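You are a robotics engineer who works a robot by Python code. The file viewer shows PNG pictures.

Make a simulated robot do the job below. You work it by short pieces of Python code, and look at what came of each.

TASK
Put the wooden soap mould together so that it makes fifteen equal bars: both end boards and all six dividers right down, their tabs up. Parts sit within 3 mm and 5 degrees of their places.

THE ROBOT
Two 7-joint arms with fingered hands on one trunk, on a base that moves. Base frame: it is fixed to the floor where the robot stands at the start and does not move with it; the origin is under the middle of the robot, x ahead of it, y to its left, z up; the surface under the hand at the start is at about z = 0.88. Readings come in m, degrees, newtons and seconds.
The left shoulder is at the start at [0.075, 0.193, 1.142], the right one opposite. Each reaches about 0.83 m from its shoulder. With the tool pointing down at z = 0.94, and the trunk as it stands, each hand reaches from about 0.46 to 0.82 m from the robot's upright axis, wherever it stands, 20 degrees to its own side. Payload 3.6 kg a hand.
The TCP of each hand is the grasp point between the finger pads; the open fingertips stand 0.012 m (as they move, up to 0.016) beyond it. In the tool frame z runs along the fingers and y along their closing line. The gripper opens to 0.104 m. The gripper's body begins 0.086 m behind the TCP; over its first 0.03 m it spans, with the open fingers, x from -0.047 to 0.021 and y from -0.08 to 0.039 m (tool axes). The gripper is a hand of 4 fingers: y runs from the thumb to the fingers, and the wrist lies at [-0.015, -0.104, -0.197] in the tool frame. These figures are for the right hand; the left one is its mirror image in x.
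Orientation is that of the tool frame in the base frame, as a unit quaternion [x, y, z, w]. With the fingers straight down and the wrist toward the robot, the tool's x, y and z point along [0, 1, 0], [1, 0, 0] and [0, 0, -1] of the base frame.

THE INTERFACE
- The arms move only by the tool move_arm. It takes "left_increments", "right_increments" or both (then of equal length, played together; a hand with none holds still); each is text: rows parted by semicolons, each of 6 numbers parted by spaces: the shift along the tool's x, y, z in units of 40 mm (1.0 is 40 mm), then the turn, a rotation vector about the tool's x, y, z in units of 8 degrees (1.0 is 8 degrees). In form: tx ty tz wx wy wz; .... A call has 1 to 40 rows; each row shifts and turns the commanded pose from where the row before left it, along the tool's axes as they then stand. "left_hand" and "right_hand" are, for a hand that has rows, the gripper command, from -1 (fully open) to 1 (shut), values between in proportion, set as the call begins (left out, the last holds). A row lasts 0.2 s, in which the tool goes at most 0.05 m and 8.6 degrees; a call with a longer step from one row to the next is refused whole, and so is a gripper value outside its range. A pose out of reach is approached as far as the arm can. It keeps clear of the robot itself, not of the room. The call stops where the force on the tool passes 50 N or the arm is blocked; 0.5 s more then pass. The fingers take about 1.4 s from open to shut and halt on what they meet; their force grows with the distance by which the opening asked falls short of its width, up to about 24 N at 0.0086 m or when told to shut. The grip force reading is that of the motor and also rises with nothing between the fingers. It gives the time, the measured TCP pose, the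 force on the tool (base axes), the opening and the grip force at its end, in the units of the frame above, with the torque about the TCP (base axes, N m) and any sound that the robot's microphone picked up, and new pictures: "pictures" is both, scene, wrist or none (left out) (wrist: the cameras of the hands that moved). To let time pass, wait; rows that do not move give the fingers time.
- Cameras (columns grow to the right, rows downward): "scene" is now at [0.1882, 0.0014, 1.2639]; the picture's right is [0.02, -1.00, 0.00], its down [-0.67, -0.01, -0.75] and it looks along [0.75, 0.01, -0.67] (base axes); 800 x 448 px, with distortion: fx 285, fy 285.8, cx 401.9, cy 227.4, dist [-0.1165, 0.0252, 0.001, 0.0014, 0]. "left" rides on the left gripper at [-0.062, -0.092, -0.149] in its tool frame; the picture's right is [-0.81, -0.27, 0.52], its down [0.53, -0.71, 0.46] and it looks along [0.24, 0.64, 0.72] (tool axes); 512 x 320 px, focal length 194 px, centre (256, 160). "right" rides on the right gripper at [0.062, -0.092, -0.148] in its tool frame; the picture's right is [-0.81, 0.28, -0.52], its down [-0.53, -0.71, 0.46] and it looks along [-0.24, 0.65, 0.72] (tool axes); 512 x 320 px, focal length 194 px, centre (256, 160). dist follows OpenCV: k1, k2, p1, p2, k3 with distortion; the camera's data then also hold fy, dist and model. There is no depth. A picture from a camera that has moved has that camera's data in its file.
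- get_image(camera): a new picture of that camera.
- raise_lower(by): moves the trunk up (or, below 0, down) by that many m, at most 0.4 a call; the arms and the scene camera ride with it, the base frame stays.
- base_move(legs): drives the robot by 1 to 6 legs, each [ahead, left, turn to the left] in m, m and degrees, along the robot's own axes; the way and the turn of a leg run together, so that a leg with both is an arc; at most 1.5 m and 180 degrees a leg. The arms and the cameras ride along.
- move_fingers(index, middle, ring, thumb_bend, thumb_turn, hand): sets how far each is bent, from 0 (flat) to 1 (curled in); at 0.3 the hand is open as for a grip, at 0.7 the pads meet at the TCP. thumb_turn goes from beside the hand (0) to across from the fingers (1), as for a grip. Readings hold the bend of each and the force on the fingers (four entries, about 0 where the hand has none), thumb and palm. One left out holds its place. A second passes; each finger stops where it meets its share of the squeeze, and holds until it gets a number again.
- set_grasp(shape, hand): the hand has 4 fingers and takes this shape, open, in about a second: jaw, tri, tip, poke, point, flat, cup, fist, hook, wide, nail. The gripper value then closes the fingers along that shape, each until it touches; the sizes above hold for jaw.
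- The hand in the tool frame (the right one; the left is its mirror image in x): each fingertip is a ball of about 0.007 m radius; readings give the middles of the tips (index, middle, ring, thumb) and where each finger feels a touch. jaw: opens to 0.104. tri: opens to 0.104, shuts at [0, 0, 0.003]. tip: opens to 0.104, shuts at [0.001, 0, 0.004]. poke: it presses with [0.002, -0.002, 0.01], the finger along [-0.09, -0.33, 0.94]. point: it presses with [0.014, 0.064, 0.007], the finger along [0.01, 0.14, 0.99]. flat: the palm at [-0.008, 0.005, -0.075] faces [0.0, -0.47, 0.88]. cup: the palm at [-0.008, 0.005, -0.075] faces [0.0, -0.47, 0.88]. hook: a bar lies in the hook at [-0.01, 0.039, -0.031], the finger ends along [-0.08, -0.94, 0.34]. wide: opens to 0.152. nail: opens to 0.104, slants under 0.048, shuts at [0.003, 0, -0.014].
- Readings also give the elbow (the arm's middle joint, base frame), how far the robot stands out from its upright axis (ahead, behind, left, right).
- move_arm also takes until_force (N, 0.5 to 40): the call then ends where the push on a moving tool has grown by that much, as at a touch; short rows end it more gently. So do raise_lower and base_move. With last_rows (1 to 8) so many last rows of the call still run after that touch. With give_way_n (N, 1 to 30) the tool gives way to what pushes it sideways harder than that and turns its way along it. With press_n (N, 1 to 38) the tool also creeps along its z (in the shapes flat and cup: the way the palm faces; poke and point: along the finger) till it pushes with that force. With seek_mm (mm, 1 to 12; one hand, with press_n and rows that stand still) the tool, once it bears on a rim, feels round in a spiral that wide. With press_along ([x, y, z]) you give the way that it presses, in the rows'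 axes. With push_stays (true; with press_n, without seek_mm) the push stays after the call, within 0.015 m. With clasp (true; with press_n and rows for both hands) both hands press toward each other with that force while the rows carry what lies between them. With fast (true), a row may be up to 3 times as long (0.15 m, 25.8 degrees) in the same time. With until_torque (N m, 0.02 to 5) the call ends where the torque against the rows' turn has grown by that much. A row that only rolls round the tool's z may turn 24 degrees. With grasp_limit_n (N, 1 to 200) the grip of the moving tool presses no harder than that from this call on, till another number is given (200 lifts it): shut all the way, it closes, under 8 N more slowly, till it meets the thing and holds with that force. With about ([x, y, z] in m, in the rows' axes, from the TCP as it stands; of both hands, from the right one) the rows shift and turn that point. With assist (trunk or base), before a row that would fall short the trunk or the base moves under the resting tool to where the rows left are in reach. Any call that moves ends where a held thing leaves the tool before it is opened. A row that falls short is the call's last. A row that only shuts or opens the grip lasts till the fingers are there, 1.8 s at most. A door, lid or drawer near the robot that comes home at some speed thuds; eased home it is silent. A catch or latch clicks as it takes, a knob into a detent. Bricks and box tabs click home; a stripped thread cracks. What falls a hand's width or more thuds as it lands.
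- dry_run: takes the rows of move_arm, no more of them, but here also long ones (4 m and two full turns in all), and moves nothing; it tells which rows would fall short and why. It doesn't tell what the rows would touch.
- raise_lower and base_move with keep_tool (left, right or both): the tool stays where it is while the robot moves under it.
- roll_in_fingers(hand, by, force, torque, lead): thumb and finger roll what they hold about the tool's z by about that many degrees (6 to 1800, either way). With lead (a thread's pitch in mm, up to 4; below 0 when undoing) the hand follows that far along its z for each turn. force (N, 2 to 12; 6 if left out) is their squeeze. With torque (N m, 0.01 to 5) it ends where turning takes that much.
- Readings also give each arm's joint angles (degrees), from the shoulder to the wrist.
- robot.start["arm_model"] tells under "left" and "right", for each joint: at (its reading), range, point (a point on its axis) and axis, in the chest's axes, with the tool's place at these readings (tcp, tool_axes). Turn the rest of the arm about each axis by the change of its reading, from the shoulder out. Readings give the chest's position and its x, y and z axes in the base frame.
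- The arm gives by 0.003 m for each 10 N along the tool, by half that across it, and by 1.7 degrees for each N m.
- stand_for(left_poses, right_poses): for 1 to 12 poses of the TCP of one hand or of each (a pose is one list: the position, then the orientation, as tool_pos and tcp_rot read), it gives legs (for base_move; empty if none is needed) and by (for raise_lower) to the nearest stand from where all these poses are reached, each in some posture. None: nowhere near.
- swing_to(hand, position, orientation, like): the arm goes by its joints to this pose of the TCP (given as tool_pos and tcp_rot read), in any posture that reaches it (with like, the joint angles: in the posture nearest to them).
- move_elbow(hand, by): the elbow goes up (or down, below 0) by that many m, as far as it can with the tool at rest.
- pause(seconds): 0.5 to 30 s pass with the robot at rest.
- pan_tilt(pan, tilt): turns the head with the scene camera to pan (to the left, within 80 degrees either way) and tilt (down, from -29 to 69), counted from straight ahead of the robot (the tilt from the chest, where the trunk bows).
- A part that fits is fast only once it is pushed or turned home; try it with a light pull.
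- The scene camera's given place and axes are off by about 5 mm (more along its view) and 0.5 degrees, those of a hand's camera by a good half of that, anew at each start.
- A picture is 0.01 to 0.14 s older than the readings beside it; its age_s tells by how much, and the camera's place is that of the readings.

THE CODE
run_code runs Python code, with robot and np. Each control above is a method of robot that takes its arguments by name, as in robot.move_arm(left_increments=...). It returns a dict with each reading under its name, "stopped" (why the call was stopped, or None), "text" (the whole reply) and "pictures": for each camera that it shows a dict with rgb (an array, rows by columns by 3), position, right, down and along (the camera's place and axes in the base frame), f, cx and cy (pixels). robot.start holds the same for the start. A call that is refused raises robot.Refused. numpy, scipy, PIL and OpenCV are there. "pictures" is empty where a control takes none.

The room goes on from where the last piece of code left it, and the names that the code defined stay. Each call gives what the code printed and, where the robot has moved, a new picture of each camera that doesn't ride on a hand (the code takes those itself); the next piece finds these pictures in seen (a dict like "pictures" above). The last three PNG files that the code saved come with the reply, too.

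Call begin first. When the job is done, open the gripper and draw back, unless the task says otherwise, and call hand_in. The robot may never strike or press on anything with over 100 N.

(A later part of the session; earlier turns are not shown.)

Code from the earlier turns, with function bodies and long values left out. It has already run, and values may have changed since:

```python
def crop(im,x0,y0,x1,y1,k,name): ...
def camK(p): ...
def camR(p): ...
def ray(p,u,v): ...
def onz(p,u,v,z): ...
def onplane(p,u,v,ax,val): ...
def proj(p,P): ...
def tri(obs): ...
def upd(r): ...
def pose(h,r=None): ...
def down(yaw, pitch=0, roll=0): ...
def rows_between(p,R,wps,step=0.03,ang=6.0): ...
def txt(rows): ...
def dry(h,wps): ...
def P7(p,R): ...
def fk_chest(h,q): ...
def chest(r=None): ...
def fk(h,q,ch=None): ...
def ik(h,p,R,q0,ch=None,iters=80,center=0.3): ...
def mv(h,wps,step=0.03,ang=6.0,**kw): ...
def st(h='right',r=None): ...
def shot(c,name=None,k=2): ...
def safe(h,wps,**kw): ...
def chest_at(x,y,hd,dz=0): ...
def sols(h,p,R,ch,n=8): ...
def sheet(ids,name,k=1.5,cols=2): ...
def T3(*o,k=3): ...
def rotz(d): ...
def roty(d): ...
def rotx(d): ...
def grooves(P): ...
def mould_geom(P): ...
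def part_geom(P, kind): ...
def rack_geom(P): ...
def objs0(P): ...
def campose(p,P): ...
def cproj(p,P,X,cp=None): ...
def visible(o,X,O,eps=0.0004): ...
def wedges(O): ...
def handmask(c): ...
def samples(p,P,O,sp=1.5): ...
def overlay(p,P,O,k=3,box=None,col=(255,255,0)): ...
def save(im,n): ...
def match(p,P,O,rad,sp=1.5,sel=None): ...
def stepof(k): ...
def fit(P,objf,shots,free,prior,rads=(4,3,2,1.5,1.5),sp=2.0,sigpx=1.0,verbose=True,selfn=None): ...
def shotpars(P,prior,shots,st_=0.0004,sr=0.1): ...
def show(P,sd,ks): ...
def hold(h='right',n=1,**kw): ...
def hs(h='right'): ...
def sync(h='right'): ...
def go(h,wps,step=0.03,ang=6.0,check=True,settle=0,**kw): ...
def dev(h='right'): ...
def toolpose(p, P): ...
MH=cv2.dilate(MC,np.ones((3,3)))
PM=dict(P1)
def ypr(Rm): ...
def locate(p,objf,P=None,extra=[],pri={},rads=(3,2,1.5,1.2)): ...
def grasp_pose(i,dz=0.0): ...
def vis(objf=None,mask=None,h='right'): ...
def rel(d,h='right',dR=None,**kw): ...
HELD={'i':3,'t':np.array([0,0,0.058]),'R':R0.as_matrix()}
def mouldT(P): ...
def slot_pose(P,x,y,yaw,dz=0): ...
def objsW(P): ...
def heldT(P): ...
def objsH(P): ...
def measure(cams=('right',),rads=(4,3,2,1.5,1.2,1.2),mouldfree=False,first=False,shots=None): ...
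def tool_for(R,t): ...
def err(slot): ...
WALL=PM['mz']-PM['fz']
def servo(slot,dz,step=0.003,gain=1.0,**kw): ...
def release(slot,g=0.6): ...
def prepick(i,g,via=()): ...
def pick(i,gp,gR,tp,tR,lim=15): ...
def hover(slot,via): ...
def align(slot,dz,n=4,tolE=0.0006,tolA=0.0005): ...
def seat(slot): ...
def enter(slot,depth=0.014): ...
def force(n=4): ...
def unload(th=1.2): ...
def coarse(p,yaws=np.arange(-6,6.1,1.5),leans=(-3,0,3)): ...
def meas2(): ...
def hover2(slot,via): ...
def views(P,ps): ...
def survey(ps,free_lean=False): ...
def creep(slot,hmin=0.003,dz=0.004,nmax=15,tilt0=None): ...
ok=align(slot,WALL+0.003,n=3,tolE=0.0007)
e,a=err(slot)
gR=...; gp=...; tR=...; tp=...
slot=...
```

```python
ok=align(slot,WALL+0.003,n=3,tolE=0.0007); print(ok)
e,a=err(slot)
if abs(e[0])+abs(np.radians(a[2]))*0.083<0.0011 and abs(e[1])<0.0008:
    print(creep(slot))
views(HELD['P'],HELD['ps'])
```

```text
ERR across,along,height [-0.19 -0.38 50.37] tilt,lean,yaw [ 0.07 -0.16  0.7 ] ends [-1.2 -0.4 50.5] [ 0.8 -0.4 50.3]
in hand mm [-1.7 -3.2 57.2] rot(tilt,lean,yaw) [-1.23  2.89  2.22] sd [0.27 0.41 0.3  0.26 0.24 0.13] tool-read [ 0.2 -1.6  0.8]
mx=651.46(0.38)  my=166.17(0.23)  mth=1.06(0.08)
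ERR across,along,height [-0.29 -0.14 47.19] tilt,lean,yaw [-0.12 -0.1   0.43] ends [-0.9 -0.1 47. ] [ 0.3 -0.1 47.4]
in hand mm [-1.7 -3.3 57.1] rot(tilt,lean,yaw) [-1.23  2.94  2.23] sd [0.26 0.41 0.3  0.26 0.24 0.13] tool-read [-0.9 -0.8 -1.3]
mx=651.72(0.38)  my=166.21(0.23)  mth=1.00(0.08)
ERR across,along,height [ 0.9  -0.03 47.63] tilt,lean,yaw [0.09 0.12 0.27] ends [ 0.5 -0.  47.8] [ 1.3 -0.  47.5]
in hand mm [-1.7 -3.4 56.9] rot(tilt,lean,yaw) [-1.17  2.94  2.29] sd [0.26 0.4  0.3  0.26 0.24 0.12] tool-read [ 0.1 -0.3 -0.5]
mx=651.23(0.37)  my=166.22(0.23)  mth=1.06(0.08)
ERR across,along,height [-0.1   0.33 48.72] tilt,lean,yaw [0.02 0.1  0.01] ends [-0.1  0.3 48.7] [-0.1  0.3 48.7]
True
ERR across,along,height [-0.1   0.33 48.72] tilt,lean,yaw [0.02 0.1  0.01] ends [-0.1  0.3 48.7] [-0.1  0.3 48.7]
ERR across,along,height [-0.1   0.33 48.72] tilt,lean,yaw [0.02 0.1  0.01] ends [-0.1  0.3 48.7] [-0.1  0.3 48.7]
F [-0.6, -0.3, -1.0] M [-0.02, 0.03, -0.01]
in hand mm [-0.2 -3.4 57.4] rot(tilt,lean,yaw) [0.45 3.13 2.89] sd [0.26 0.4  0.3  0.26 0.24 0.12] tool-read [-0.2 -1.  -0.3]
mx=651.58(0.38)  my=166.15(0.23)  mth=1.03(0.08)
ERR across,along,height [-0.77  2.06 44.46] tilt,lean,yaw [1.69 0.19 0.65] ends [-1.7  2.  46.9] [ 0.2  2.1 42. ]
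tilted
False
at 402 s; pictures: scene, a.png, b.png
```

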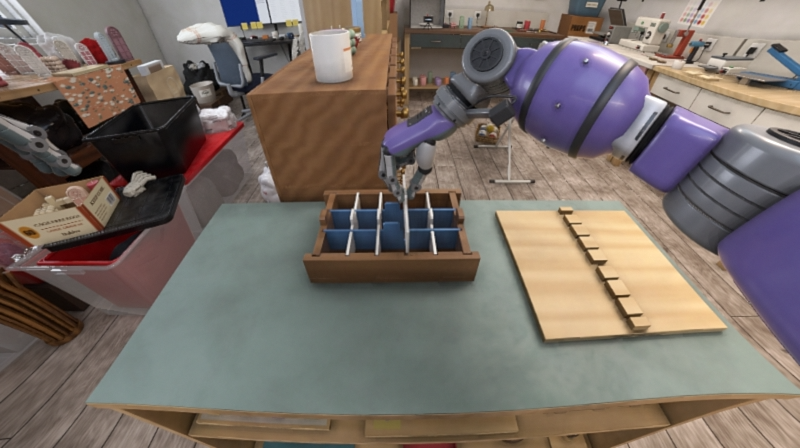

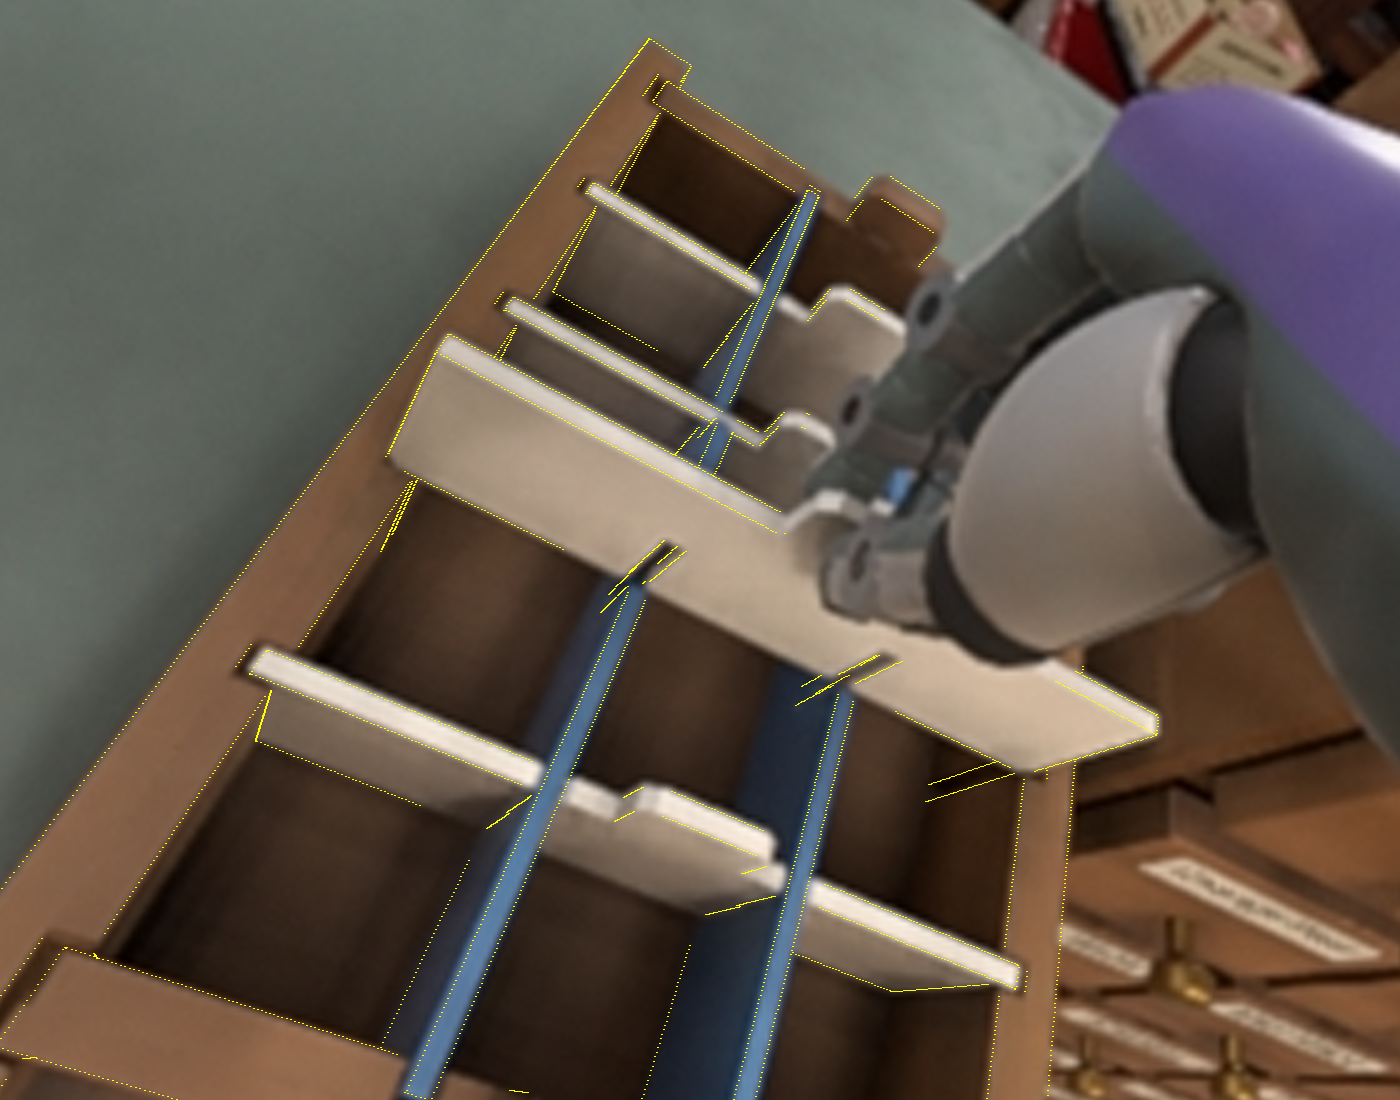

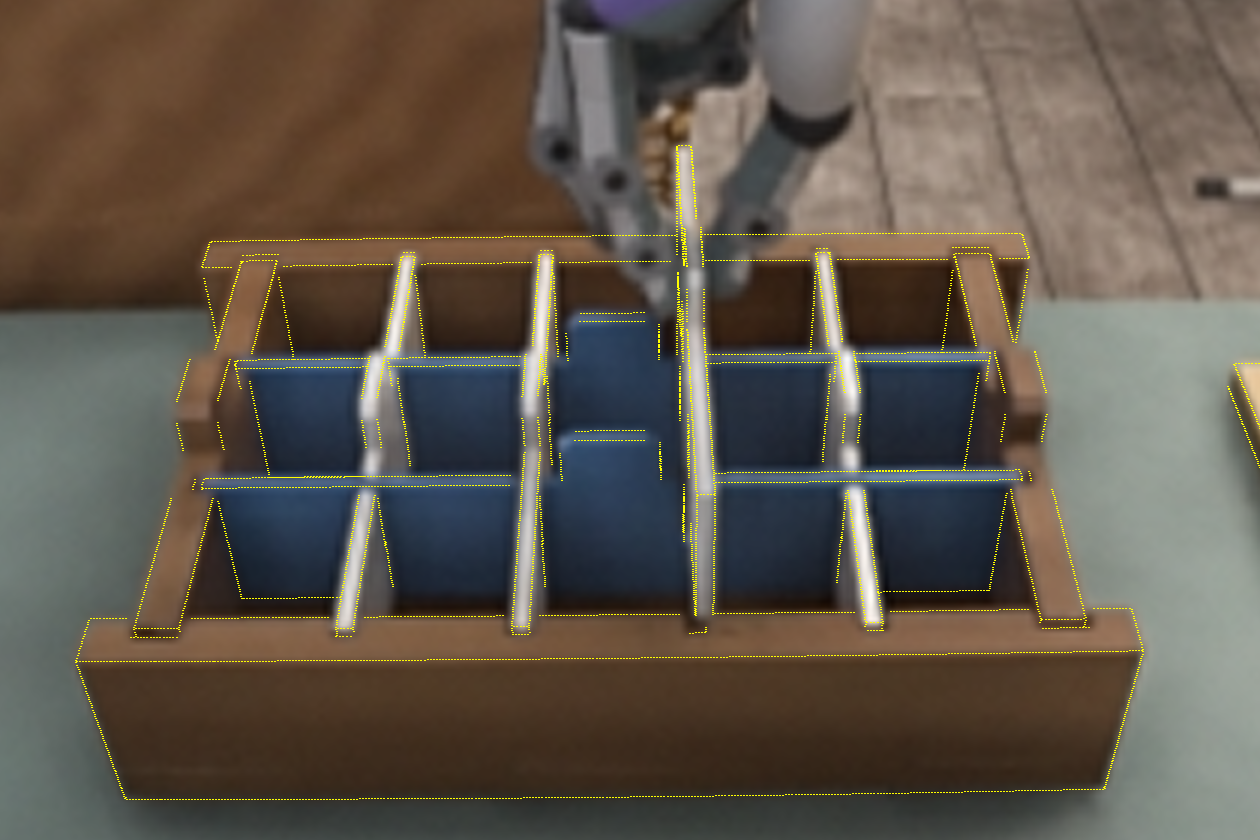

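```python
rel([0,0,0.0045],step=0.0015); force(); hs()
P,ps=meas2()
ok=align(slot,WALL+0.003,n=4,tolE=0.0007); print(ok)
e,a=err(slot)
if abs(e[0])+abs(np.radians(a[2]))*0.083<0.0011 and abs(e[1])<0.0008:
    print(creep(slot))
views(HELD['P'],HELD['ps'])
```

```text
F [-0.4, 0.1, 0.3] M [0.02, 0.0, -0.02]
w 0.0 gf 11.6 bend [0.7, 0.7, 1.0, 0.7, 1.0] ff [6.0, 4.9, 0.0, 0.0, 11.0, 0.1] tips [[0.009, 0.0067, 0.0041], [-0.0088, 0.0068, 0.0036], [-0.0248, -0.0041, -0.0659], [-0.0003, -0.0077, 0.0027]] {'right_touch': [[0.0083, 0.0009, 0.004], [-0.0105, 0.0025, 0.0039], None, [-0.0003, -0.0021, 0.0022]]} {}
coarse [0.86 0.86 0.86 0.86] [ 0.4 -1.2  0.9]
in hand mm [ 0.3 -2.5 57.3] rot(tilt,lean,yaw) [1.11 1.95 3.87] sd [0.26 0.4  0.3  0.25 0.23 0.12] tool-read [-0.9 -0.6 -0.5]
mx=651.67(0.38)  my=166.28(0.23)  mth=1.04(0.08)
ERR across,along,height [ 0.08  2.42 49.11] tilt,lean,yaw [ 2.28 -1.01  1.66] ends [-2.4  2.3 52.4] [ 2.5  2.5 45.8]
in hand mm [ 0.3 -2.4 57.6] rot(tilt,lean,yaw) [0.83 2.07 3.73] sd [0.26 0.4  0.31 0.25 0.23 0.12] tool-read [-1.  -0.9 -0.2]
mx=651.87(0.38)  my=166.02(0.23)  mth=1.06(0.08)
ERR across,along,height [ 0.18  1.47 48.01] tilt,lean,yaw [ 0.47 -0.4  -0.04] ends [ 0.2  1.5 48.7] [ 0.1  1.5 47.3]
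in hand mm [ 0.3 -2.3 57.6] rot(tilt,lean,yaw) [0.76 2.02 3.68] sd [0.26 0.4  0.31 0.26 0.23 0.12] tool-read [-0.3 -1.1 -0.3]
mx=651.99(0.37)  my=166.18(0.23)  mth=1.02(0.08)
ERR across,along,height [-0.2  -0.18 47.81] tilt,lean,yaw [0.01 0.15 0.17] ends [-0.4 -0.2 47.8] [ 0.1 -0.2 47.8]
True
ERR across,along,height [-0.2  -0.18 47.81] tilt,lean,yaw [0.01 0.15 0.17] ends [-0.4 -0.2 47.8] [ 0.1 -0.2 47.8]
ERR across,along,height [-0.2  -0.18 47.81] tilt,lean,yaw [0.01 0.15 0.17] ends [-0.4 -0.2 47.8] [ 0.1 -0.2 47.8]
F [-1.1, 0.0, -0.4] M [0.0, -0.02, -0.01]
in hand mm [ 0.2 -2.6 57.3] rot(tilt,lean,yaw) [0.84 2.14 3.73] sd [0.26 0.4  0.31 0.26 0.24 0.12] tool-read [-0.3 -0.7  0.2]
mx=651.87(0.38)  my=166.18(0.23)  mth=1.00(0.08)
ERR across,along,height [-0.07 -0.98 44.19] tilt,lean,yaw [-0.26  0.27  0.19] ends [-0.3 -1.  43.8] [ 0.2 -1.  44.6]
F [0.1, -0.3, -0.2] M [-0.02, 0.02, -0.01]
in hand mm [ 0.4 -2.6 57.3] rot(tilt,lean,yaw) [1.03 2.18 3.71] sd [0.26 0.39 0.3  0.25 0.24 0.12] tool-read [-0.6 -0.9 -0.9]
mx=651.64(0.37)  my=166.12(0.23)  mth=1.02(0.08)
ERR across,along,height [-0.16  0.19 40.91] tilt,lean,yaw [-0.12  0.31  0.18] ends [-0.4  0.2 40.7] [ 0.1  0.2 41.1]
F [-0.5, -0.6, -0.1] M [-0.02, 0.0, 0.02]
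in hand mm [ 0.7 -2.5 57.3] rot(tilt,lean,yaw) [0.93 2.11 3.61] sd [0.26 0.4  0.3  0.26 0.24 0.12] tool-read [-0.  -1.4  0.3]
mx=651.90(0.38)  my=166.16(0.23)  mth=1.02(0.08)
ERR across,along,height [-0.31  0.52 36.7 ] tilt,lean,yaw [-0.09  0.29  0.1 ] ends [-0.5  0.5 36.6] [-0.2  0.5 36.8]
F [0.2, 0.7, -0.3] M [0.02, -0.01, 0.0]
in hand mm [ 0.7 -2.4 57.2] rot(tilt,lean,yaw) [0.96 2.03 3.65] sd [0.26 0.4  0.3  0.27 0.25 0.12] tool-read [-1.  -1.2 -0.8]
mx=651.46(0.37)  my=166.19(0.23)  mth=1.04(0.08)
ERR across,along,height [-0.27 -0.11 32.74] tilt,lean,yaw [-0.2   0.13  0.12] ends [-0.4 -0.1 32.4] [-0.1 -0.1 33. ]
F [0.0, 0.5, -0.4] M [0.01, 0.0, 0.0]
in hand mm [ 0.8 -2.4 57.2] rot(tilt,lean,yaw) [1.05 1.93 3.69] sd [0.26 0.4  0.3  0.27 0.25 0.12] tool-read [-0.9 -0.  -0.9]
mx=651.69(0.37)  my=166.20(0.23)  mth=1.02(0.08)
ERR across,along,height [-0.25 -0.17 29.02] tilt,lean,yaw [-0.06  0.1   0.16] ends [-0.5 -0.2 28.9] [-0.  -0.2 29.1]
F [0.0, 0.2, 0.6] M [0.01, -0.01, 0.02]
in hand mm [ 0.7 -2.4 57. ] rot(tilt,lean,yaw) [0.95 1.77 3.28] sd [0.26 0.4  0.3  0.28 0.25 0.13] tool-read [-1.4 -1.2 -0.1]
mx=651.48(0.37)  my=166.12(0.23)  mth=1.03(0.08)
ERR across,along,height [-0.18 -0.29 25.34] tilt,lean,yaw [-0.16 -0.13 -0.24] ends [ 0.2 -0.3 25.1] [-0.5 -0.3 25.6]
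F [-0.6, 0.0, -0.8] M [0.03, -0.02, 0.0]
in hand mm [ 0.5 -1.5 57.1] rot(tilt,lean,yaw) [0.6  0.96 3.36] sd [0.26 0.41 0.31 0.28 0.26 0.14] tool-read [-1.1 -0.6 -0.3]
mx=651.59(0.37)  my=165.99(0.23)  mth=1.03(0.08)
ERR across,along,height [-0.17 -0.34 21.18] tilt,lean,yaw [-0.59 -0.96 -0.11] ends [ 0.  -0.3 20.3] [-0.3 -0.3 22. ]
F [-0.7, 0.4, -0.5] M [0.03, -0.02, 0.0]
in hand mm [ 0.6 -1.6 57.1] rot(tilt,lean,yaw) [0.76 1.08 3.44] sd [0.26 0.41 0.31 0.29 0.26 0.14] tool-read [-0.4 -0.4 -0.4]
mx=651.51(0.37)  my=166.21(0.23)  mth=1.06(0.08)
ERR across,along,height [-0.1  -0.22 17.64] tilt,lean,yaw [-0.52 -0.8  -0.05] ends [-0.  -0.2 16.9] [-0.2 -0.2 18.4]
F [0.7, 1.3, 0.5] M [-0.02, 0.02, 0.02]
in hand mm [ 0.6 -1.8 57.1] rot(tilt,lean,yaw) [0.85 1.21 3.48] sd [0.26 0.42 0.31 0.3  0.27 0.14] tool-read [-0.8 -0.9 -0.8]
mx=651.57(0.37)  my=166.23(0.23)  mth=1.06(0.08)
ERR across,along,height [-0.09 -0.22 13.36] tilt,lean,yaw [-0.46 -0.72 -0.01] ends [-0.1 -0.2 12.7] [-0.1 -0.2 14. ]
F [-0.6, -0.5, -0.1] M [0.0, -0.01, 0.03]
in hand mm [ 0.7 -1.9 57.1] rot(tilt,lean,yaw) [0.86 1.36 3.48] sd [0.26 0.43 0.31 0.3  0.27 0.15] tool-read [-1.4 -1.8 -0.2]
mx=651.33(0.37)  my=166.14(0.23)  mth=1.05(0.08)
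ERR across,along,height [-0.18 -0.15  9.62] tilt,lean,yaw [-0.33 -0.58 -0.02] ends [-0.2 -0.2  9.1] [-0.2 -0.1 10.1]
F [0.2, 0.8, -0.1] M [-0.01, -0.01, -0.02]
in hand mm [ 0.7 -2.  57. ] rot(tilt,lean,yaw) [0.83 1.32 3.5 ] sd [0.26 0.44 0.32 0.31 0.28 0.16] tool-read [-0.6 -0.8 -0.3]
mx=651.78(0.37)  my=166.20(0.23)  mth=1.03(0.08)
ERR across,along,height [-0.14 -0.09  5.91] tilt,lean,yaw [-0.29 -0.57 -0.01] ends [-0.1 -0.1  5.5] [-0.2 -0.1  6.3]
F [0.3, -0.2, -0.8] M [-0.01, 0.03, 0.01]
in hand mm [ 0.6 -2.  56.9] rot(tilt,lean,yaw) [0.77 1.28 3.52] sd [0.27 0.45 0.33 0.32 0.28 0.16] tool-read [-1.4 -0.1 -0.8]
mx=651.45(0.37)  my=166.30(0.23)  mth=1.05(0.08)
ERR across,along,height [-0.12 -0.08  3.31] tilt,lean,yaw [-0.39 -0.6   0.02] ends [-0.1 -0.1  2.8] [-0.1 -0.1  3.9]
True
at 425 s; pictures: scene, a.png, b.png
```

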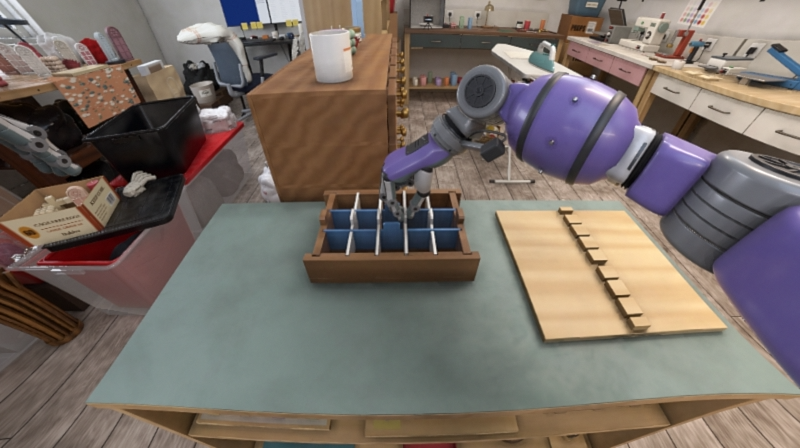

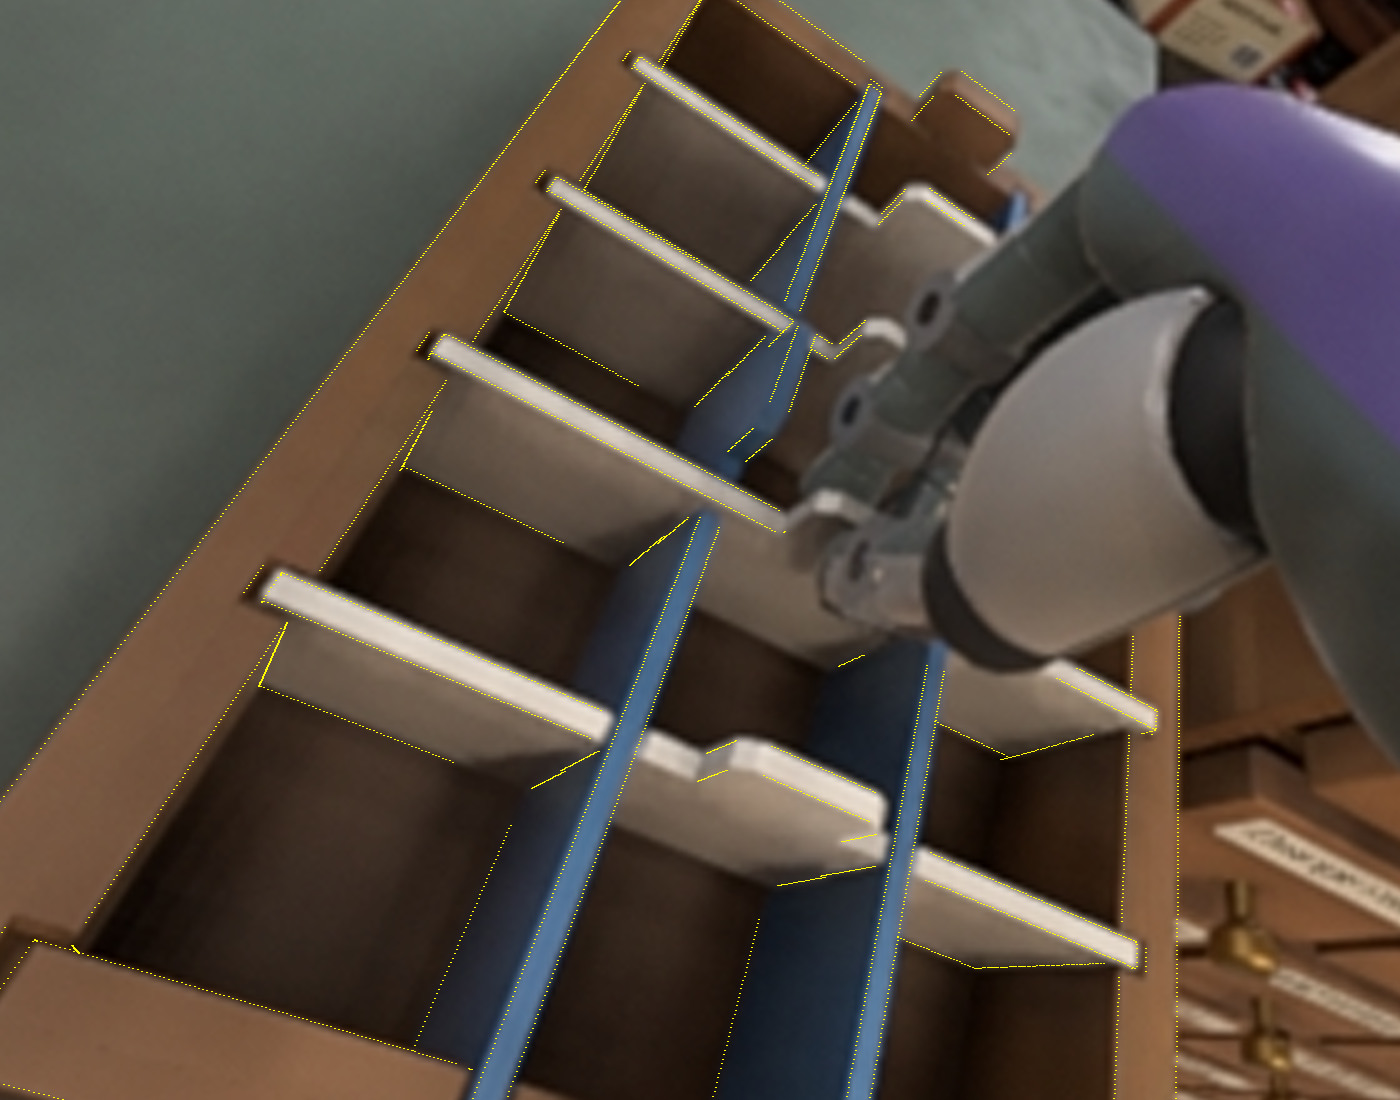

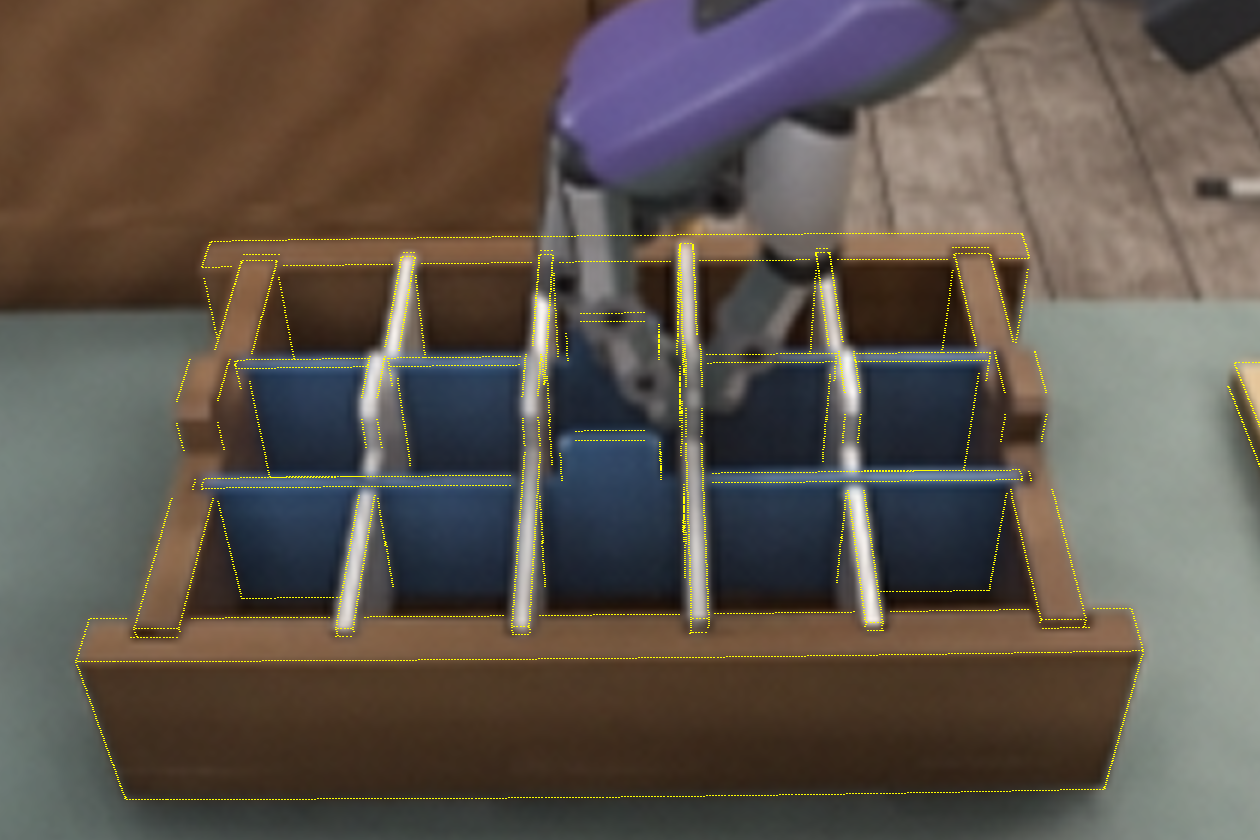

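```python
rel([0,0,-0.009],step=0.001,until_force=4); force(); hs()
P,ps=measure(('right','scene'),rads=(3,2,1.5,1.2),mouldfree=True); e,a=err(slot)
if e[2]<0.0012:
    release(slot,0.74)
    ps=[]
    for Pp,yw in [([0.66,0.07,1.02],50),([0.66,0.09,1.02],10),([0.60,0.10,1.02],0),([0.66,0.08,1.02],-45)]:
        go('right',[(Pp,down(yw))]); p=shot('right'); p['mask']=MH; ps.append(p)
    go('right',[([0.58,-0.08,1.1],down(0))]); ps.append(shot('scene'))
    P=survey(ps)
    crop(ps[0]['rgb'],0,20,340,320,4,'a.png'); save(overlay(ps[1],P,objsW(P),k=4,box=(0,20,340,320)),'b.png'); crop(ps[-1]['rgb'],290,160,500,295,6,'c.png')
```

```text
STOPPED stopped in row 8 (right hand): the force on the tool changed by as much as was asked; the commanded pose now lies on the row's line, as far along as the tool got
F [0.0, -0.3, 0.9] M [0.02, 0.01, 0.0]
w 0.0 gf 12.4 bend [0.7, 0.7, 1.0, 0.7, 1.0] ff [6.4, 6.3, 0.0, 0.0, 12.7, 0.1] tips [[0.0087, 0.0047, 0.0038], [-0.0082, 0.0072, 0.0029], [-0.0248, -0.0041, -0.0659], [-0.0003, -0.0077, 0.0027]] {'right_touch': [[0.0086, 0.0014, 0.0042], [-0.0085, 0.0023, 0.0031], None, [0.0011, -0.0029, 0.0035]]} {}
in hand mm [ 0.8 -2.3 56.7] rot(tilt,lean,yaw) [1.05 1.45 3.46] sd [0.27 0.46 0.33 0.32 0.29 0.16] tool-read [-0.9 -1.5 -1.1]
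mx=651.20(0.36)  my=166.26(0.23)  mth=1.09(0.07)
ERR across,along,height [-0.07  0.22  0.42] tilt,lean,yaw [-0.06 -0.44 -0.04] ends [-0.   0.2  0.3] [-0.1  0.2  0.5]
w 0.0124 gf 0.0 bend [0.64, 0.65, 0.96, 0.65, 1.0] ff [0.0, 0.0, 0.0, 0.0, 0.0, 0.0] tips [[0.0089, 0.0142, 0.0044], [-0.0081, 0.0142, 0.0041], [-0.0248, -0.0074, -0.0556], [-0.0006, -0.0149, 0.0033]] {} {}
mx=651.68(0.25)  my=166.34(0.15)  mth=1.05(0.05)
e qx3=-0.63(0.27)  qy3=-0.25(0.30)  qz3=0.55(0.44)  a_q3=-0.06(0.16)  a_t3=-0.22(0.32)  a_l3=-0.12(0.33)
e qx7=0.46(0.29)  qy7=0.25(0.39)  qz7=-0.11(0.46)  a_q7=-0.01(0.18)  a_t7=0.06(0.28)  a_l7=0.15(0.42)
wu qx6=0.02(0.28)  qy6=0.22(0.19)  qz6=0.61(0.38)  a_q6=-0.15(0.11)  a_t6=0.15(0.29)  a_l6=-0.25(0.16)
wu qx2=-0.50(0.26)  qy2=0.11(0.18)  qz2=1.30(0.38)  a_q2=-0.17(0.09)  a_t2=0.04(0.30)  a_l2=0.16(0.19)
b qx5=0.53(0.23)  qy5=-0.25(0.16)  qz5=-0.03(0.27)  a_q5=-0.05(0.09)  a_t5=0.03(0.17)  a_l5=-0.08(0.28)
b qx1=0.13(0.22)  qy1=-0.06(0.16)  qz1=0.29(0.24)  a_q1=-0.16(0.07)  a_t1=0.05(0.16)  a_l1=-0.08(0.25)
wd qx4=0.05(0.26)  qy4=-0.07(0.18)  qz4=0.84(0.34)  a_q4=0.02(0.07)  a_t4=0.11(0.27)  a_l4=-0.11(0.19)
wd qx0=-0.05(0.25)  qy0=-0.07(0.16)  qz0=1.13(0.32)  a_q0=-0.01(0.06)  a_t0=0.18(0.24)  a_l0=-0.03(0.17)
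at 441 s; pictures: scene, a.png, b.png, c.png
```

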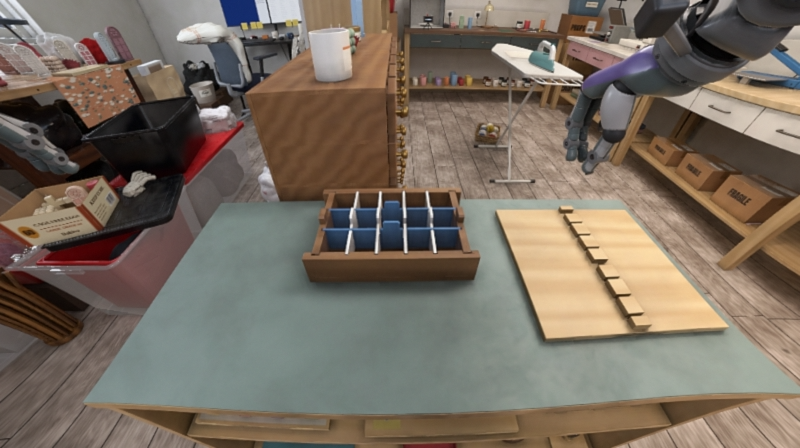

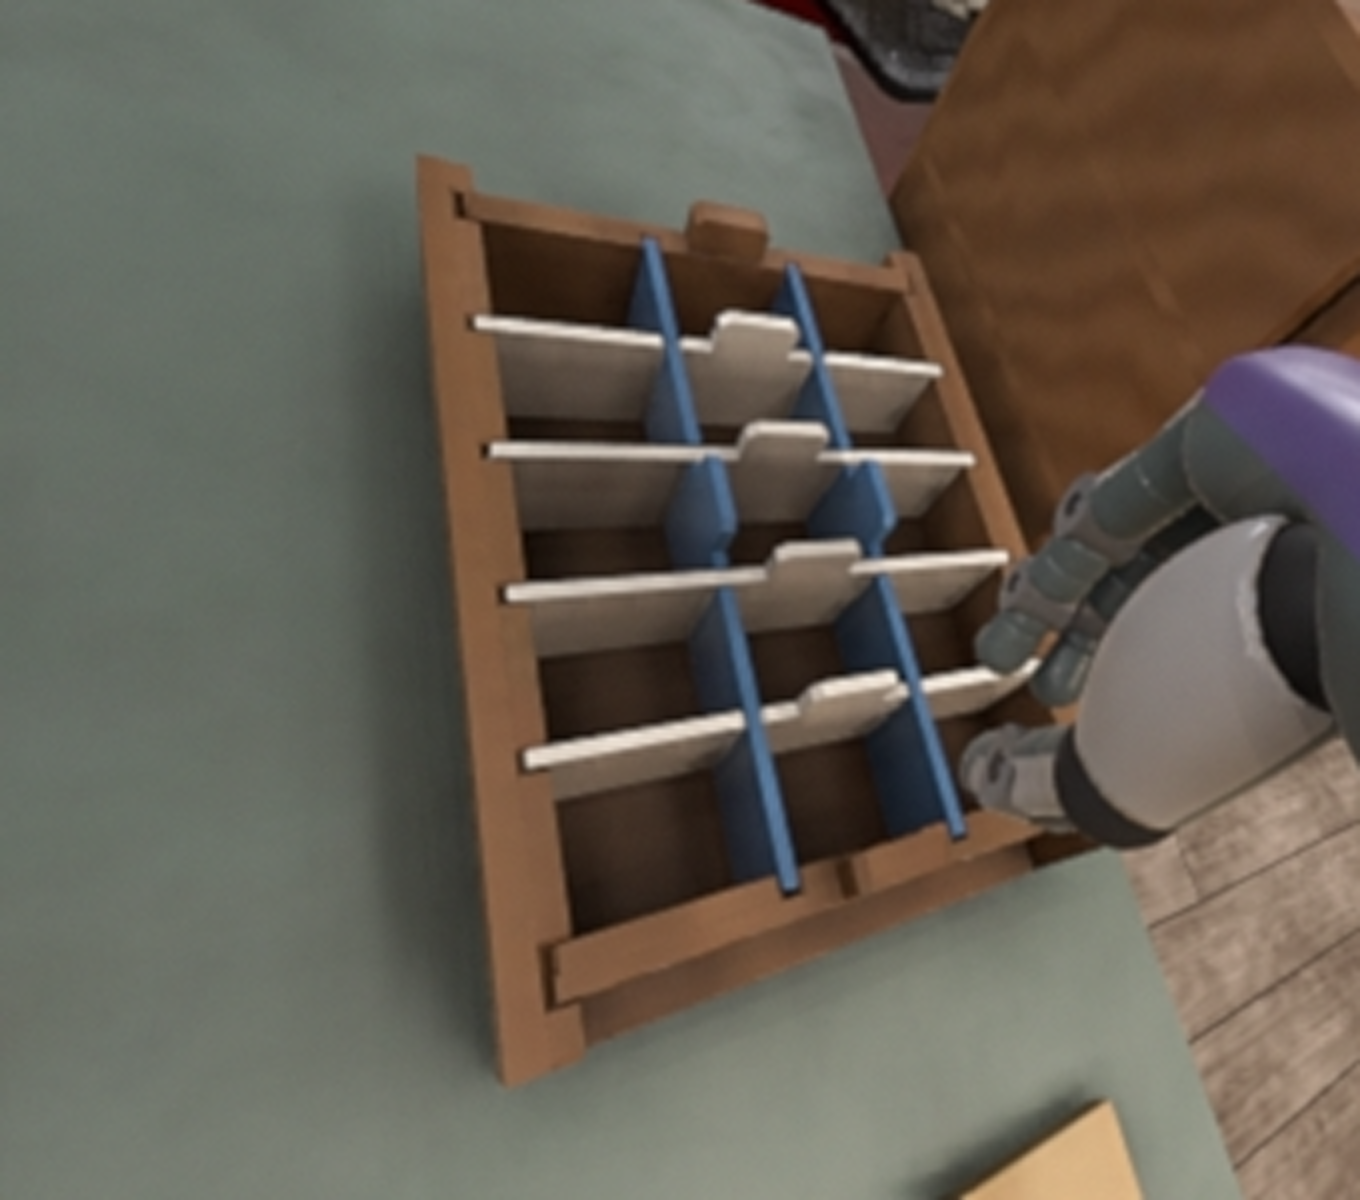

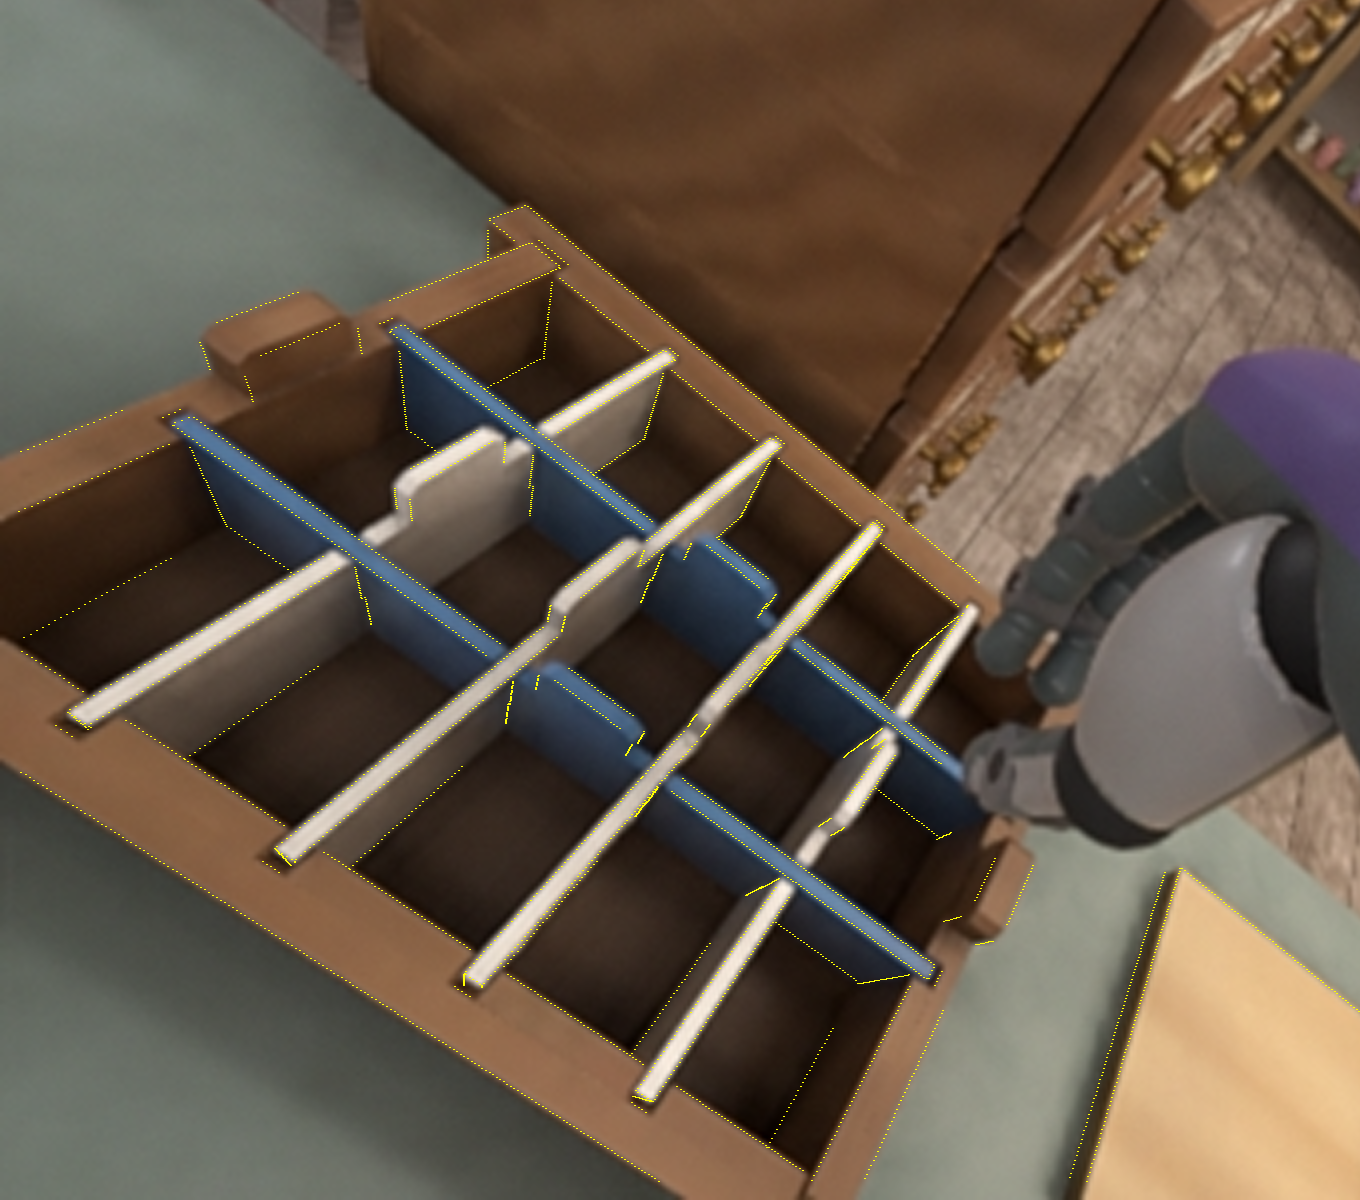

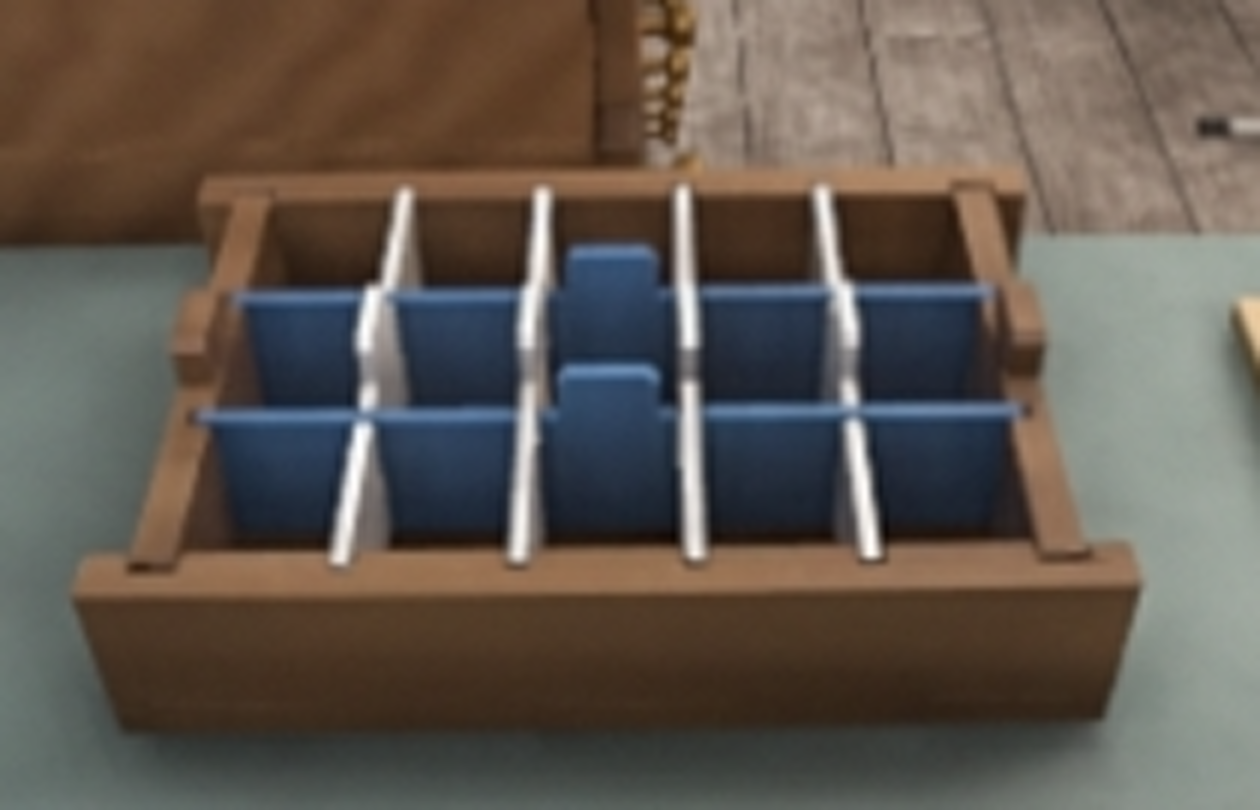

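```python
go('right',[([0.52,-0.14,1.15],down(0))],right_hand=-1); hold(n=2); st(); hs(); st('left')
p=shot('scene'); crop(p['rgb'],270,150,760,360,3,'a.png')
```

```text
right t 442.5 p [ 0.5202 -0.1416  1.1496] ypr [-0.08 -0.16 -0.  ] F [0.5, 0.5, 0.0] M [-0.01, 0.03, 0.01] w 0.1036 q [152.4, 75.3, -83.9, 120.2, 89.8, -92.0, 44.8]
w 0.1036 gf 0.0 bend [0.3, 0.3, 0.95, 0.3, 0.97] ff [0.0, 0.0, 0.1, 0.0, 0.0, 0.0] tips [[0.0097, 0.0583, 0.0031], [-0.0086, 0.0589, 0.0036], [-0.0248, -0.0074, -0.0556], [-0.0001, -0.0605, 0.0015]] {} {}
left t 442.5 p [0.4818 0.5616 1.122 ] ypr [-0.16 -0.08 -0.08] F [0.0, 0.6, 0.1] M [-0.02, 0.0, -0.02] w 0.1038 q [121.8, 95.7, -56.3, 116.4, 92.4, -87.3, 21.5]
at 443 s; pictures: scene, a.png
```

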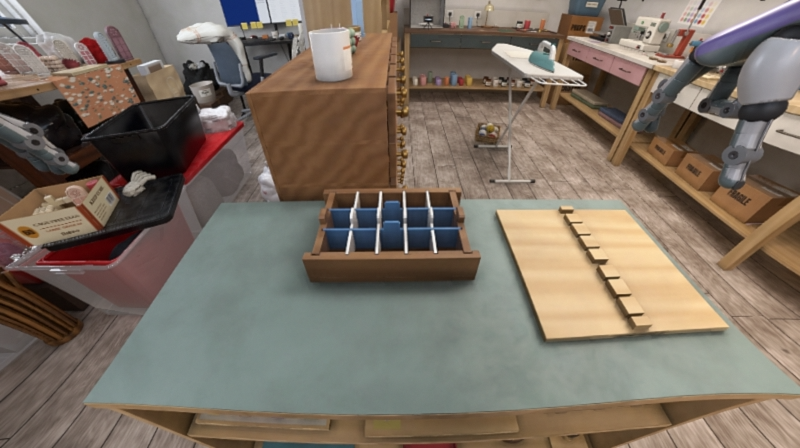

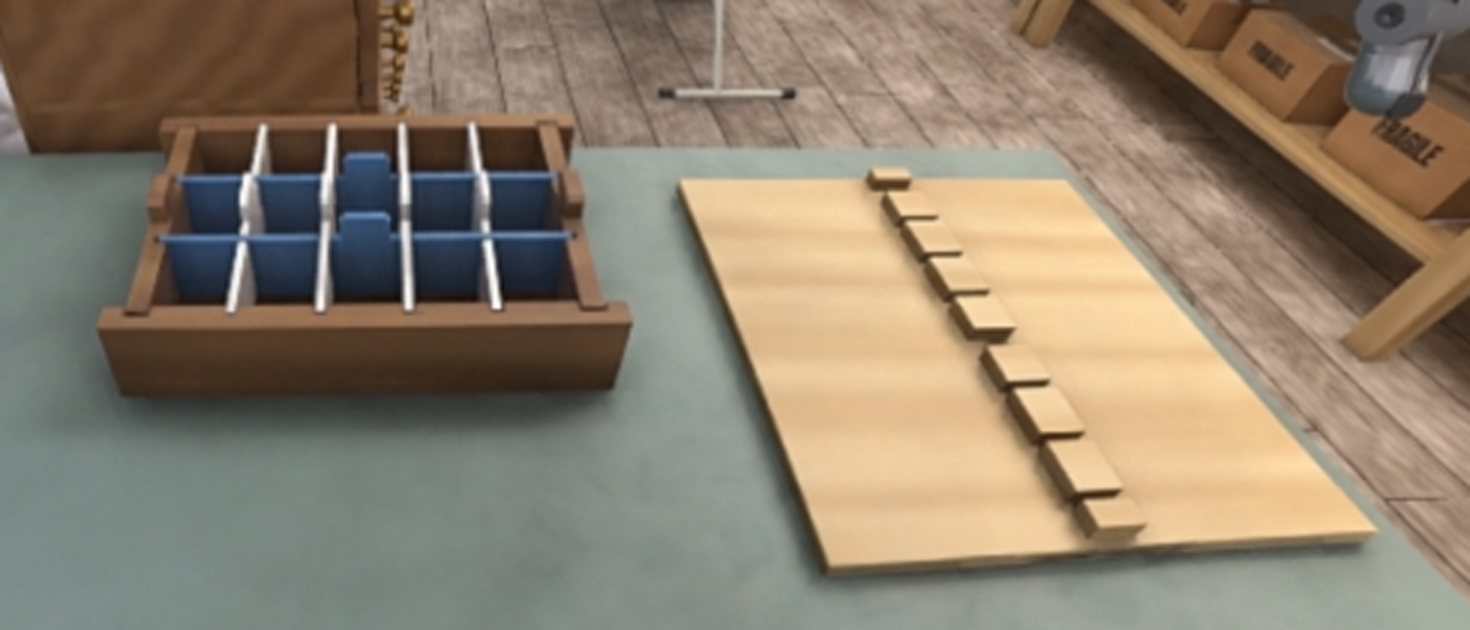

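Request:
hand_in()

```text
Handed in.
```

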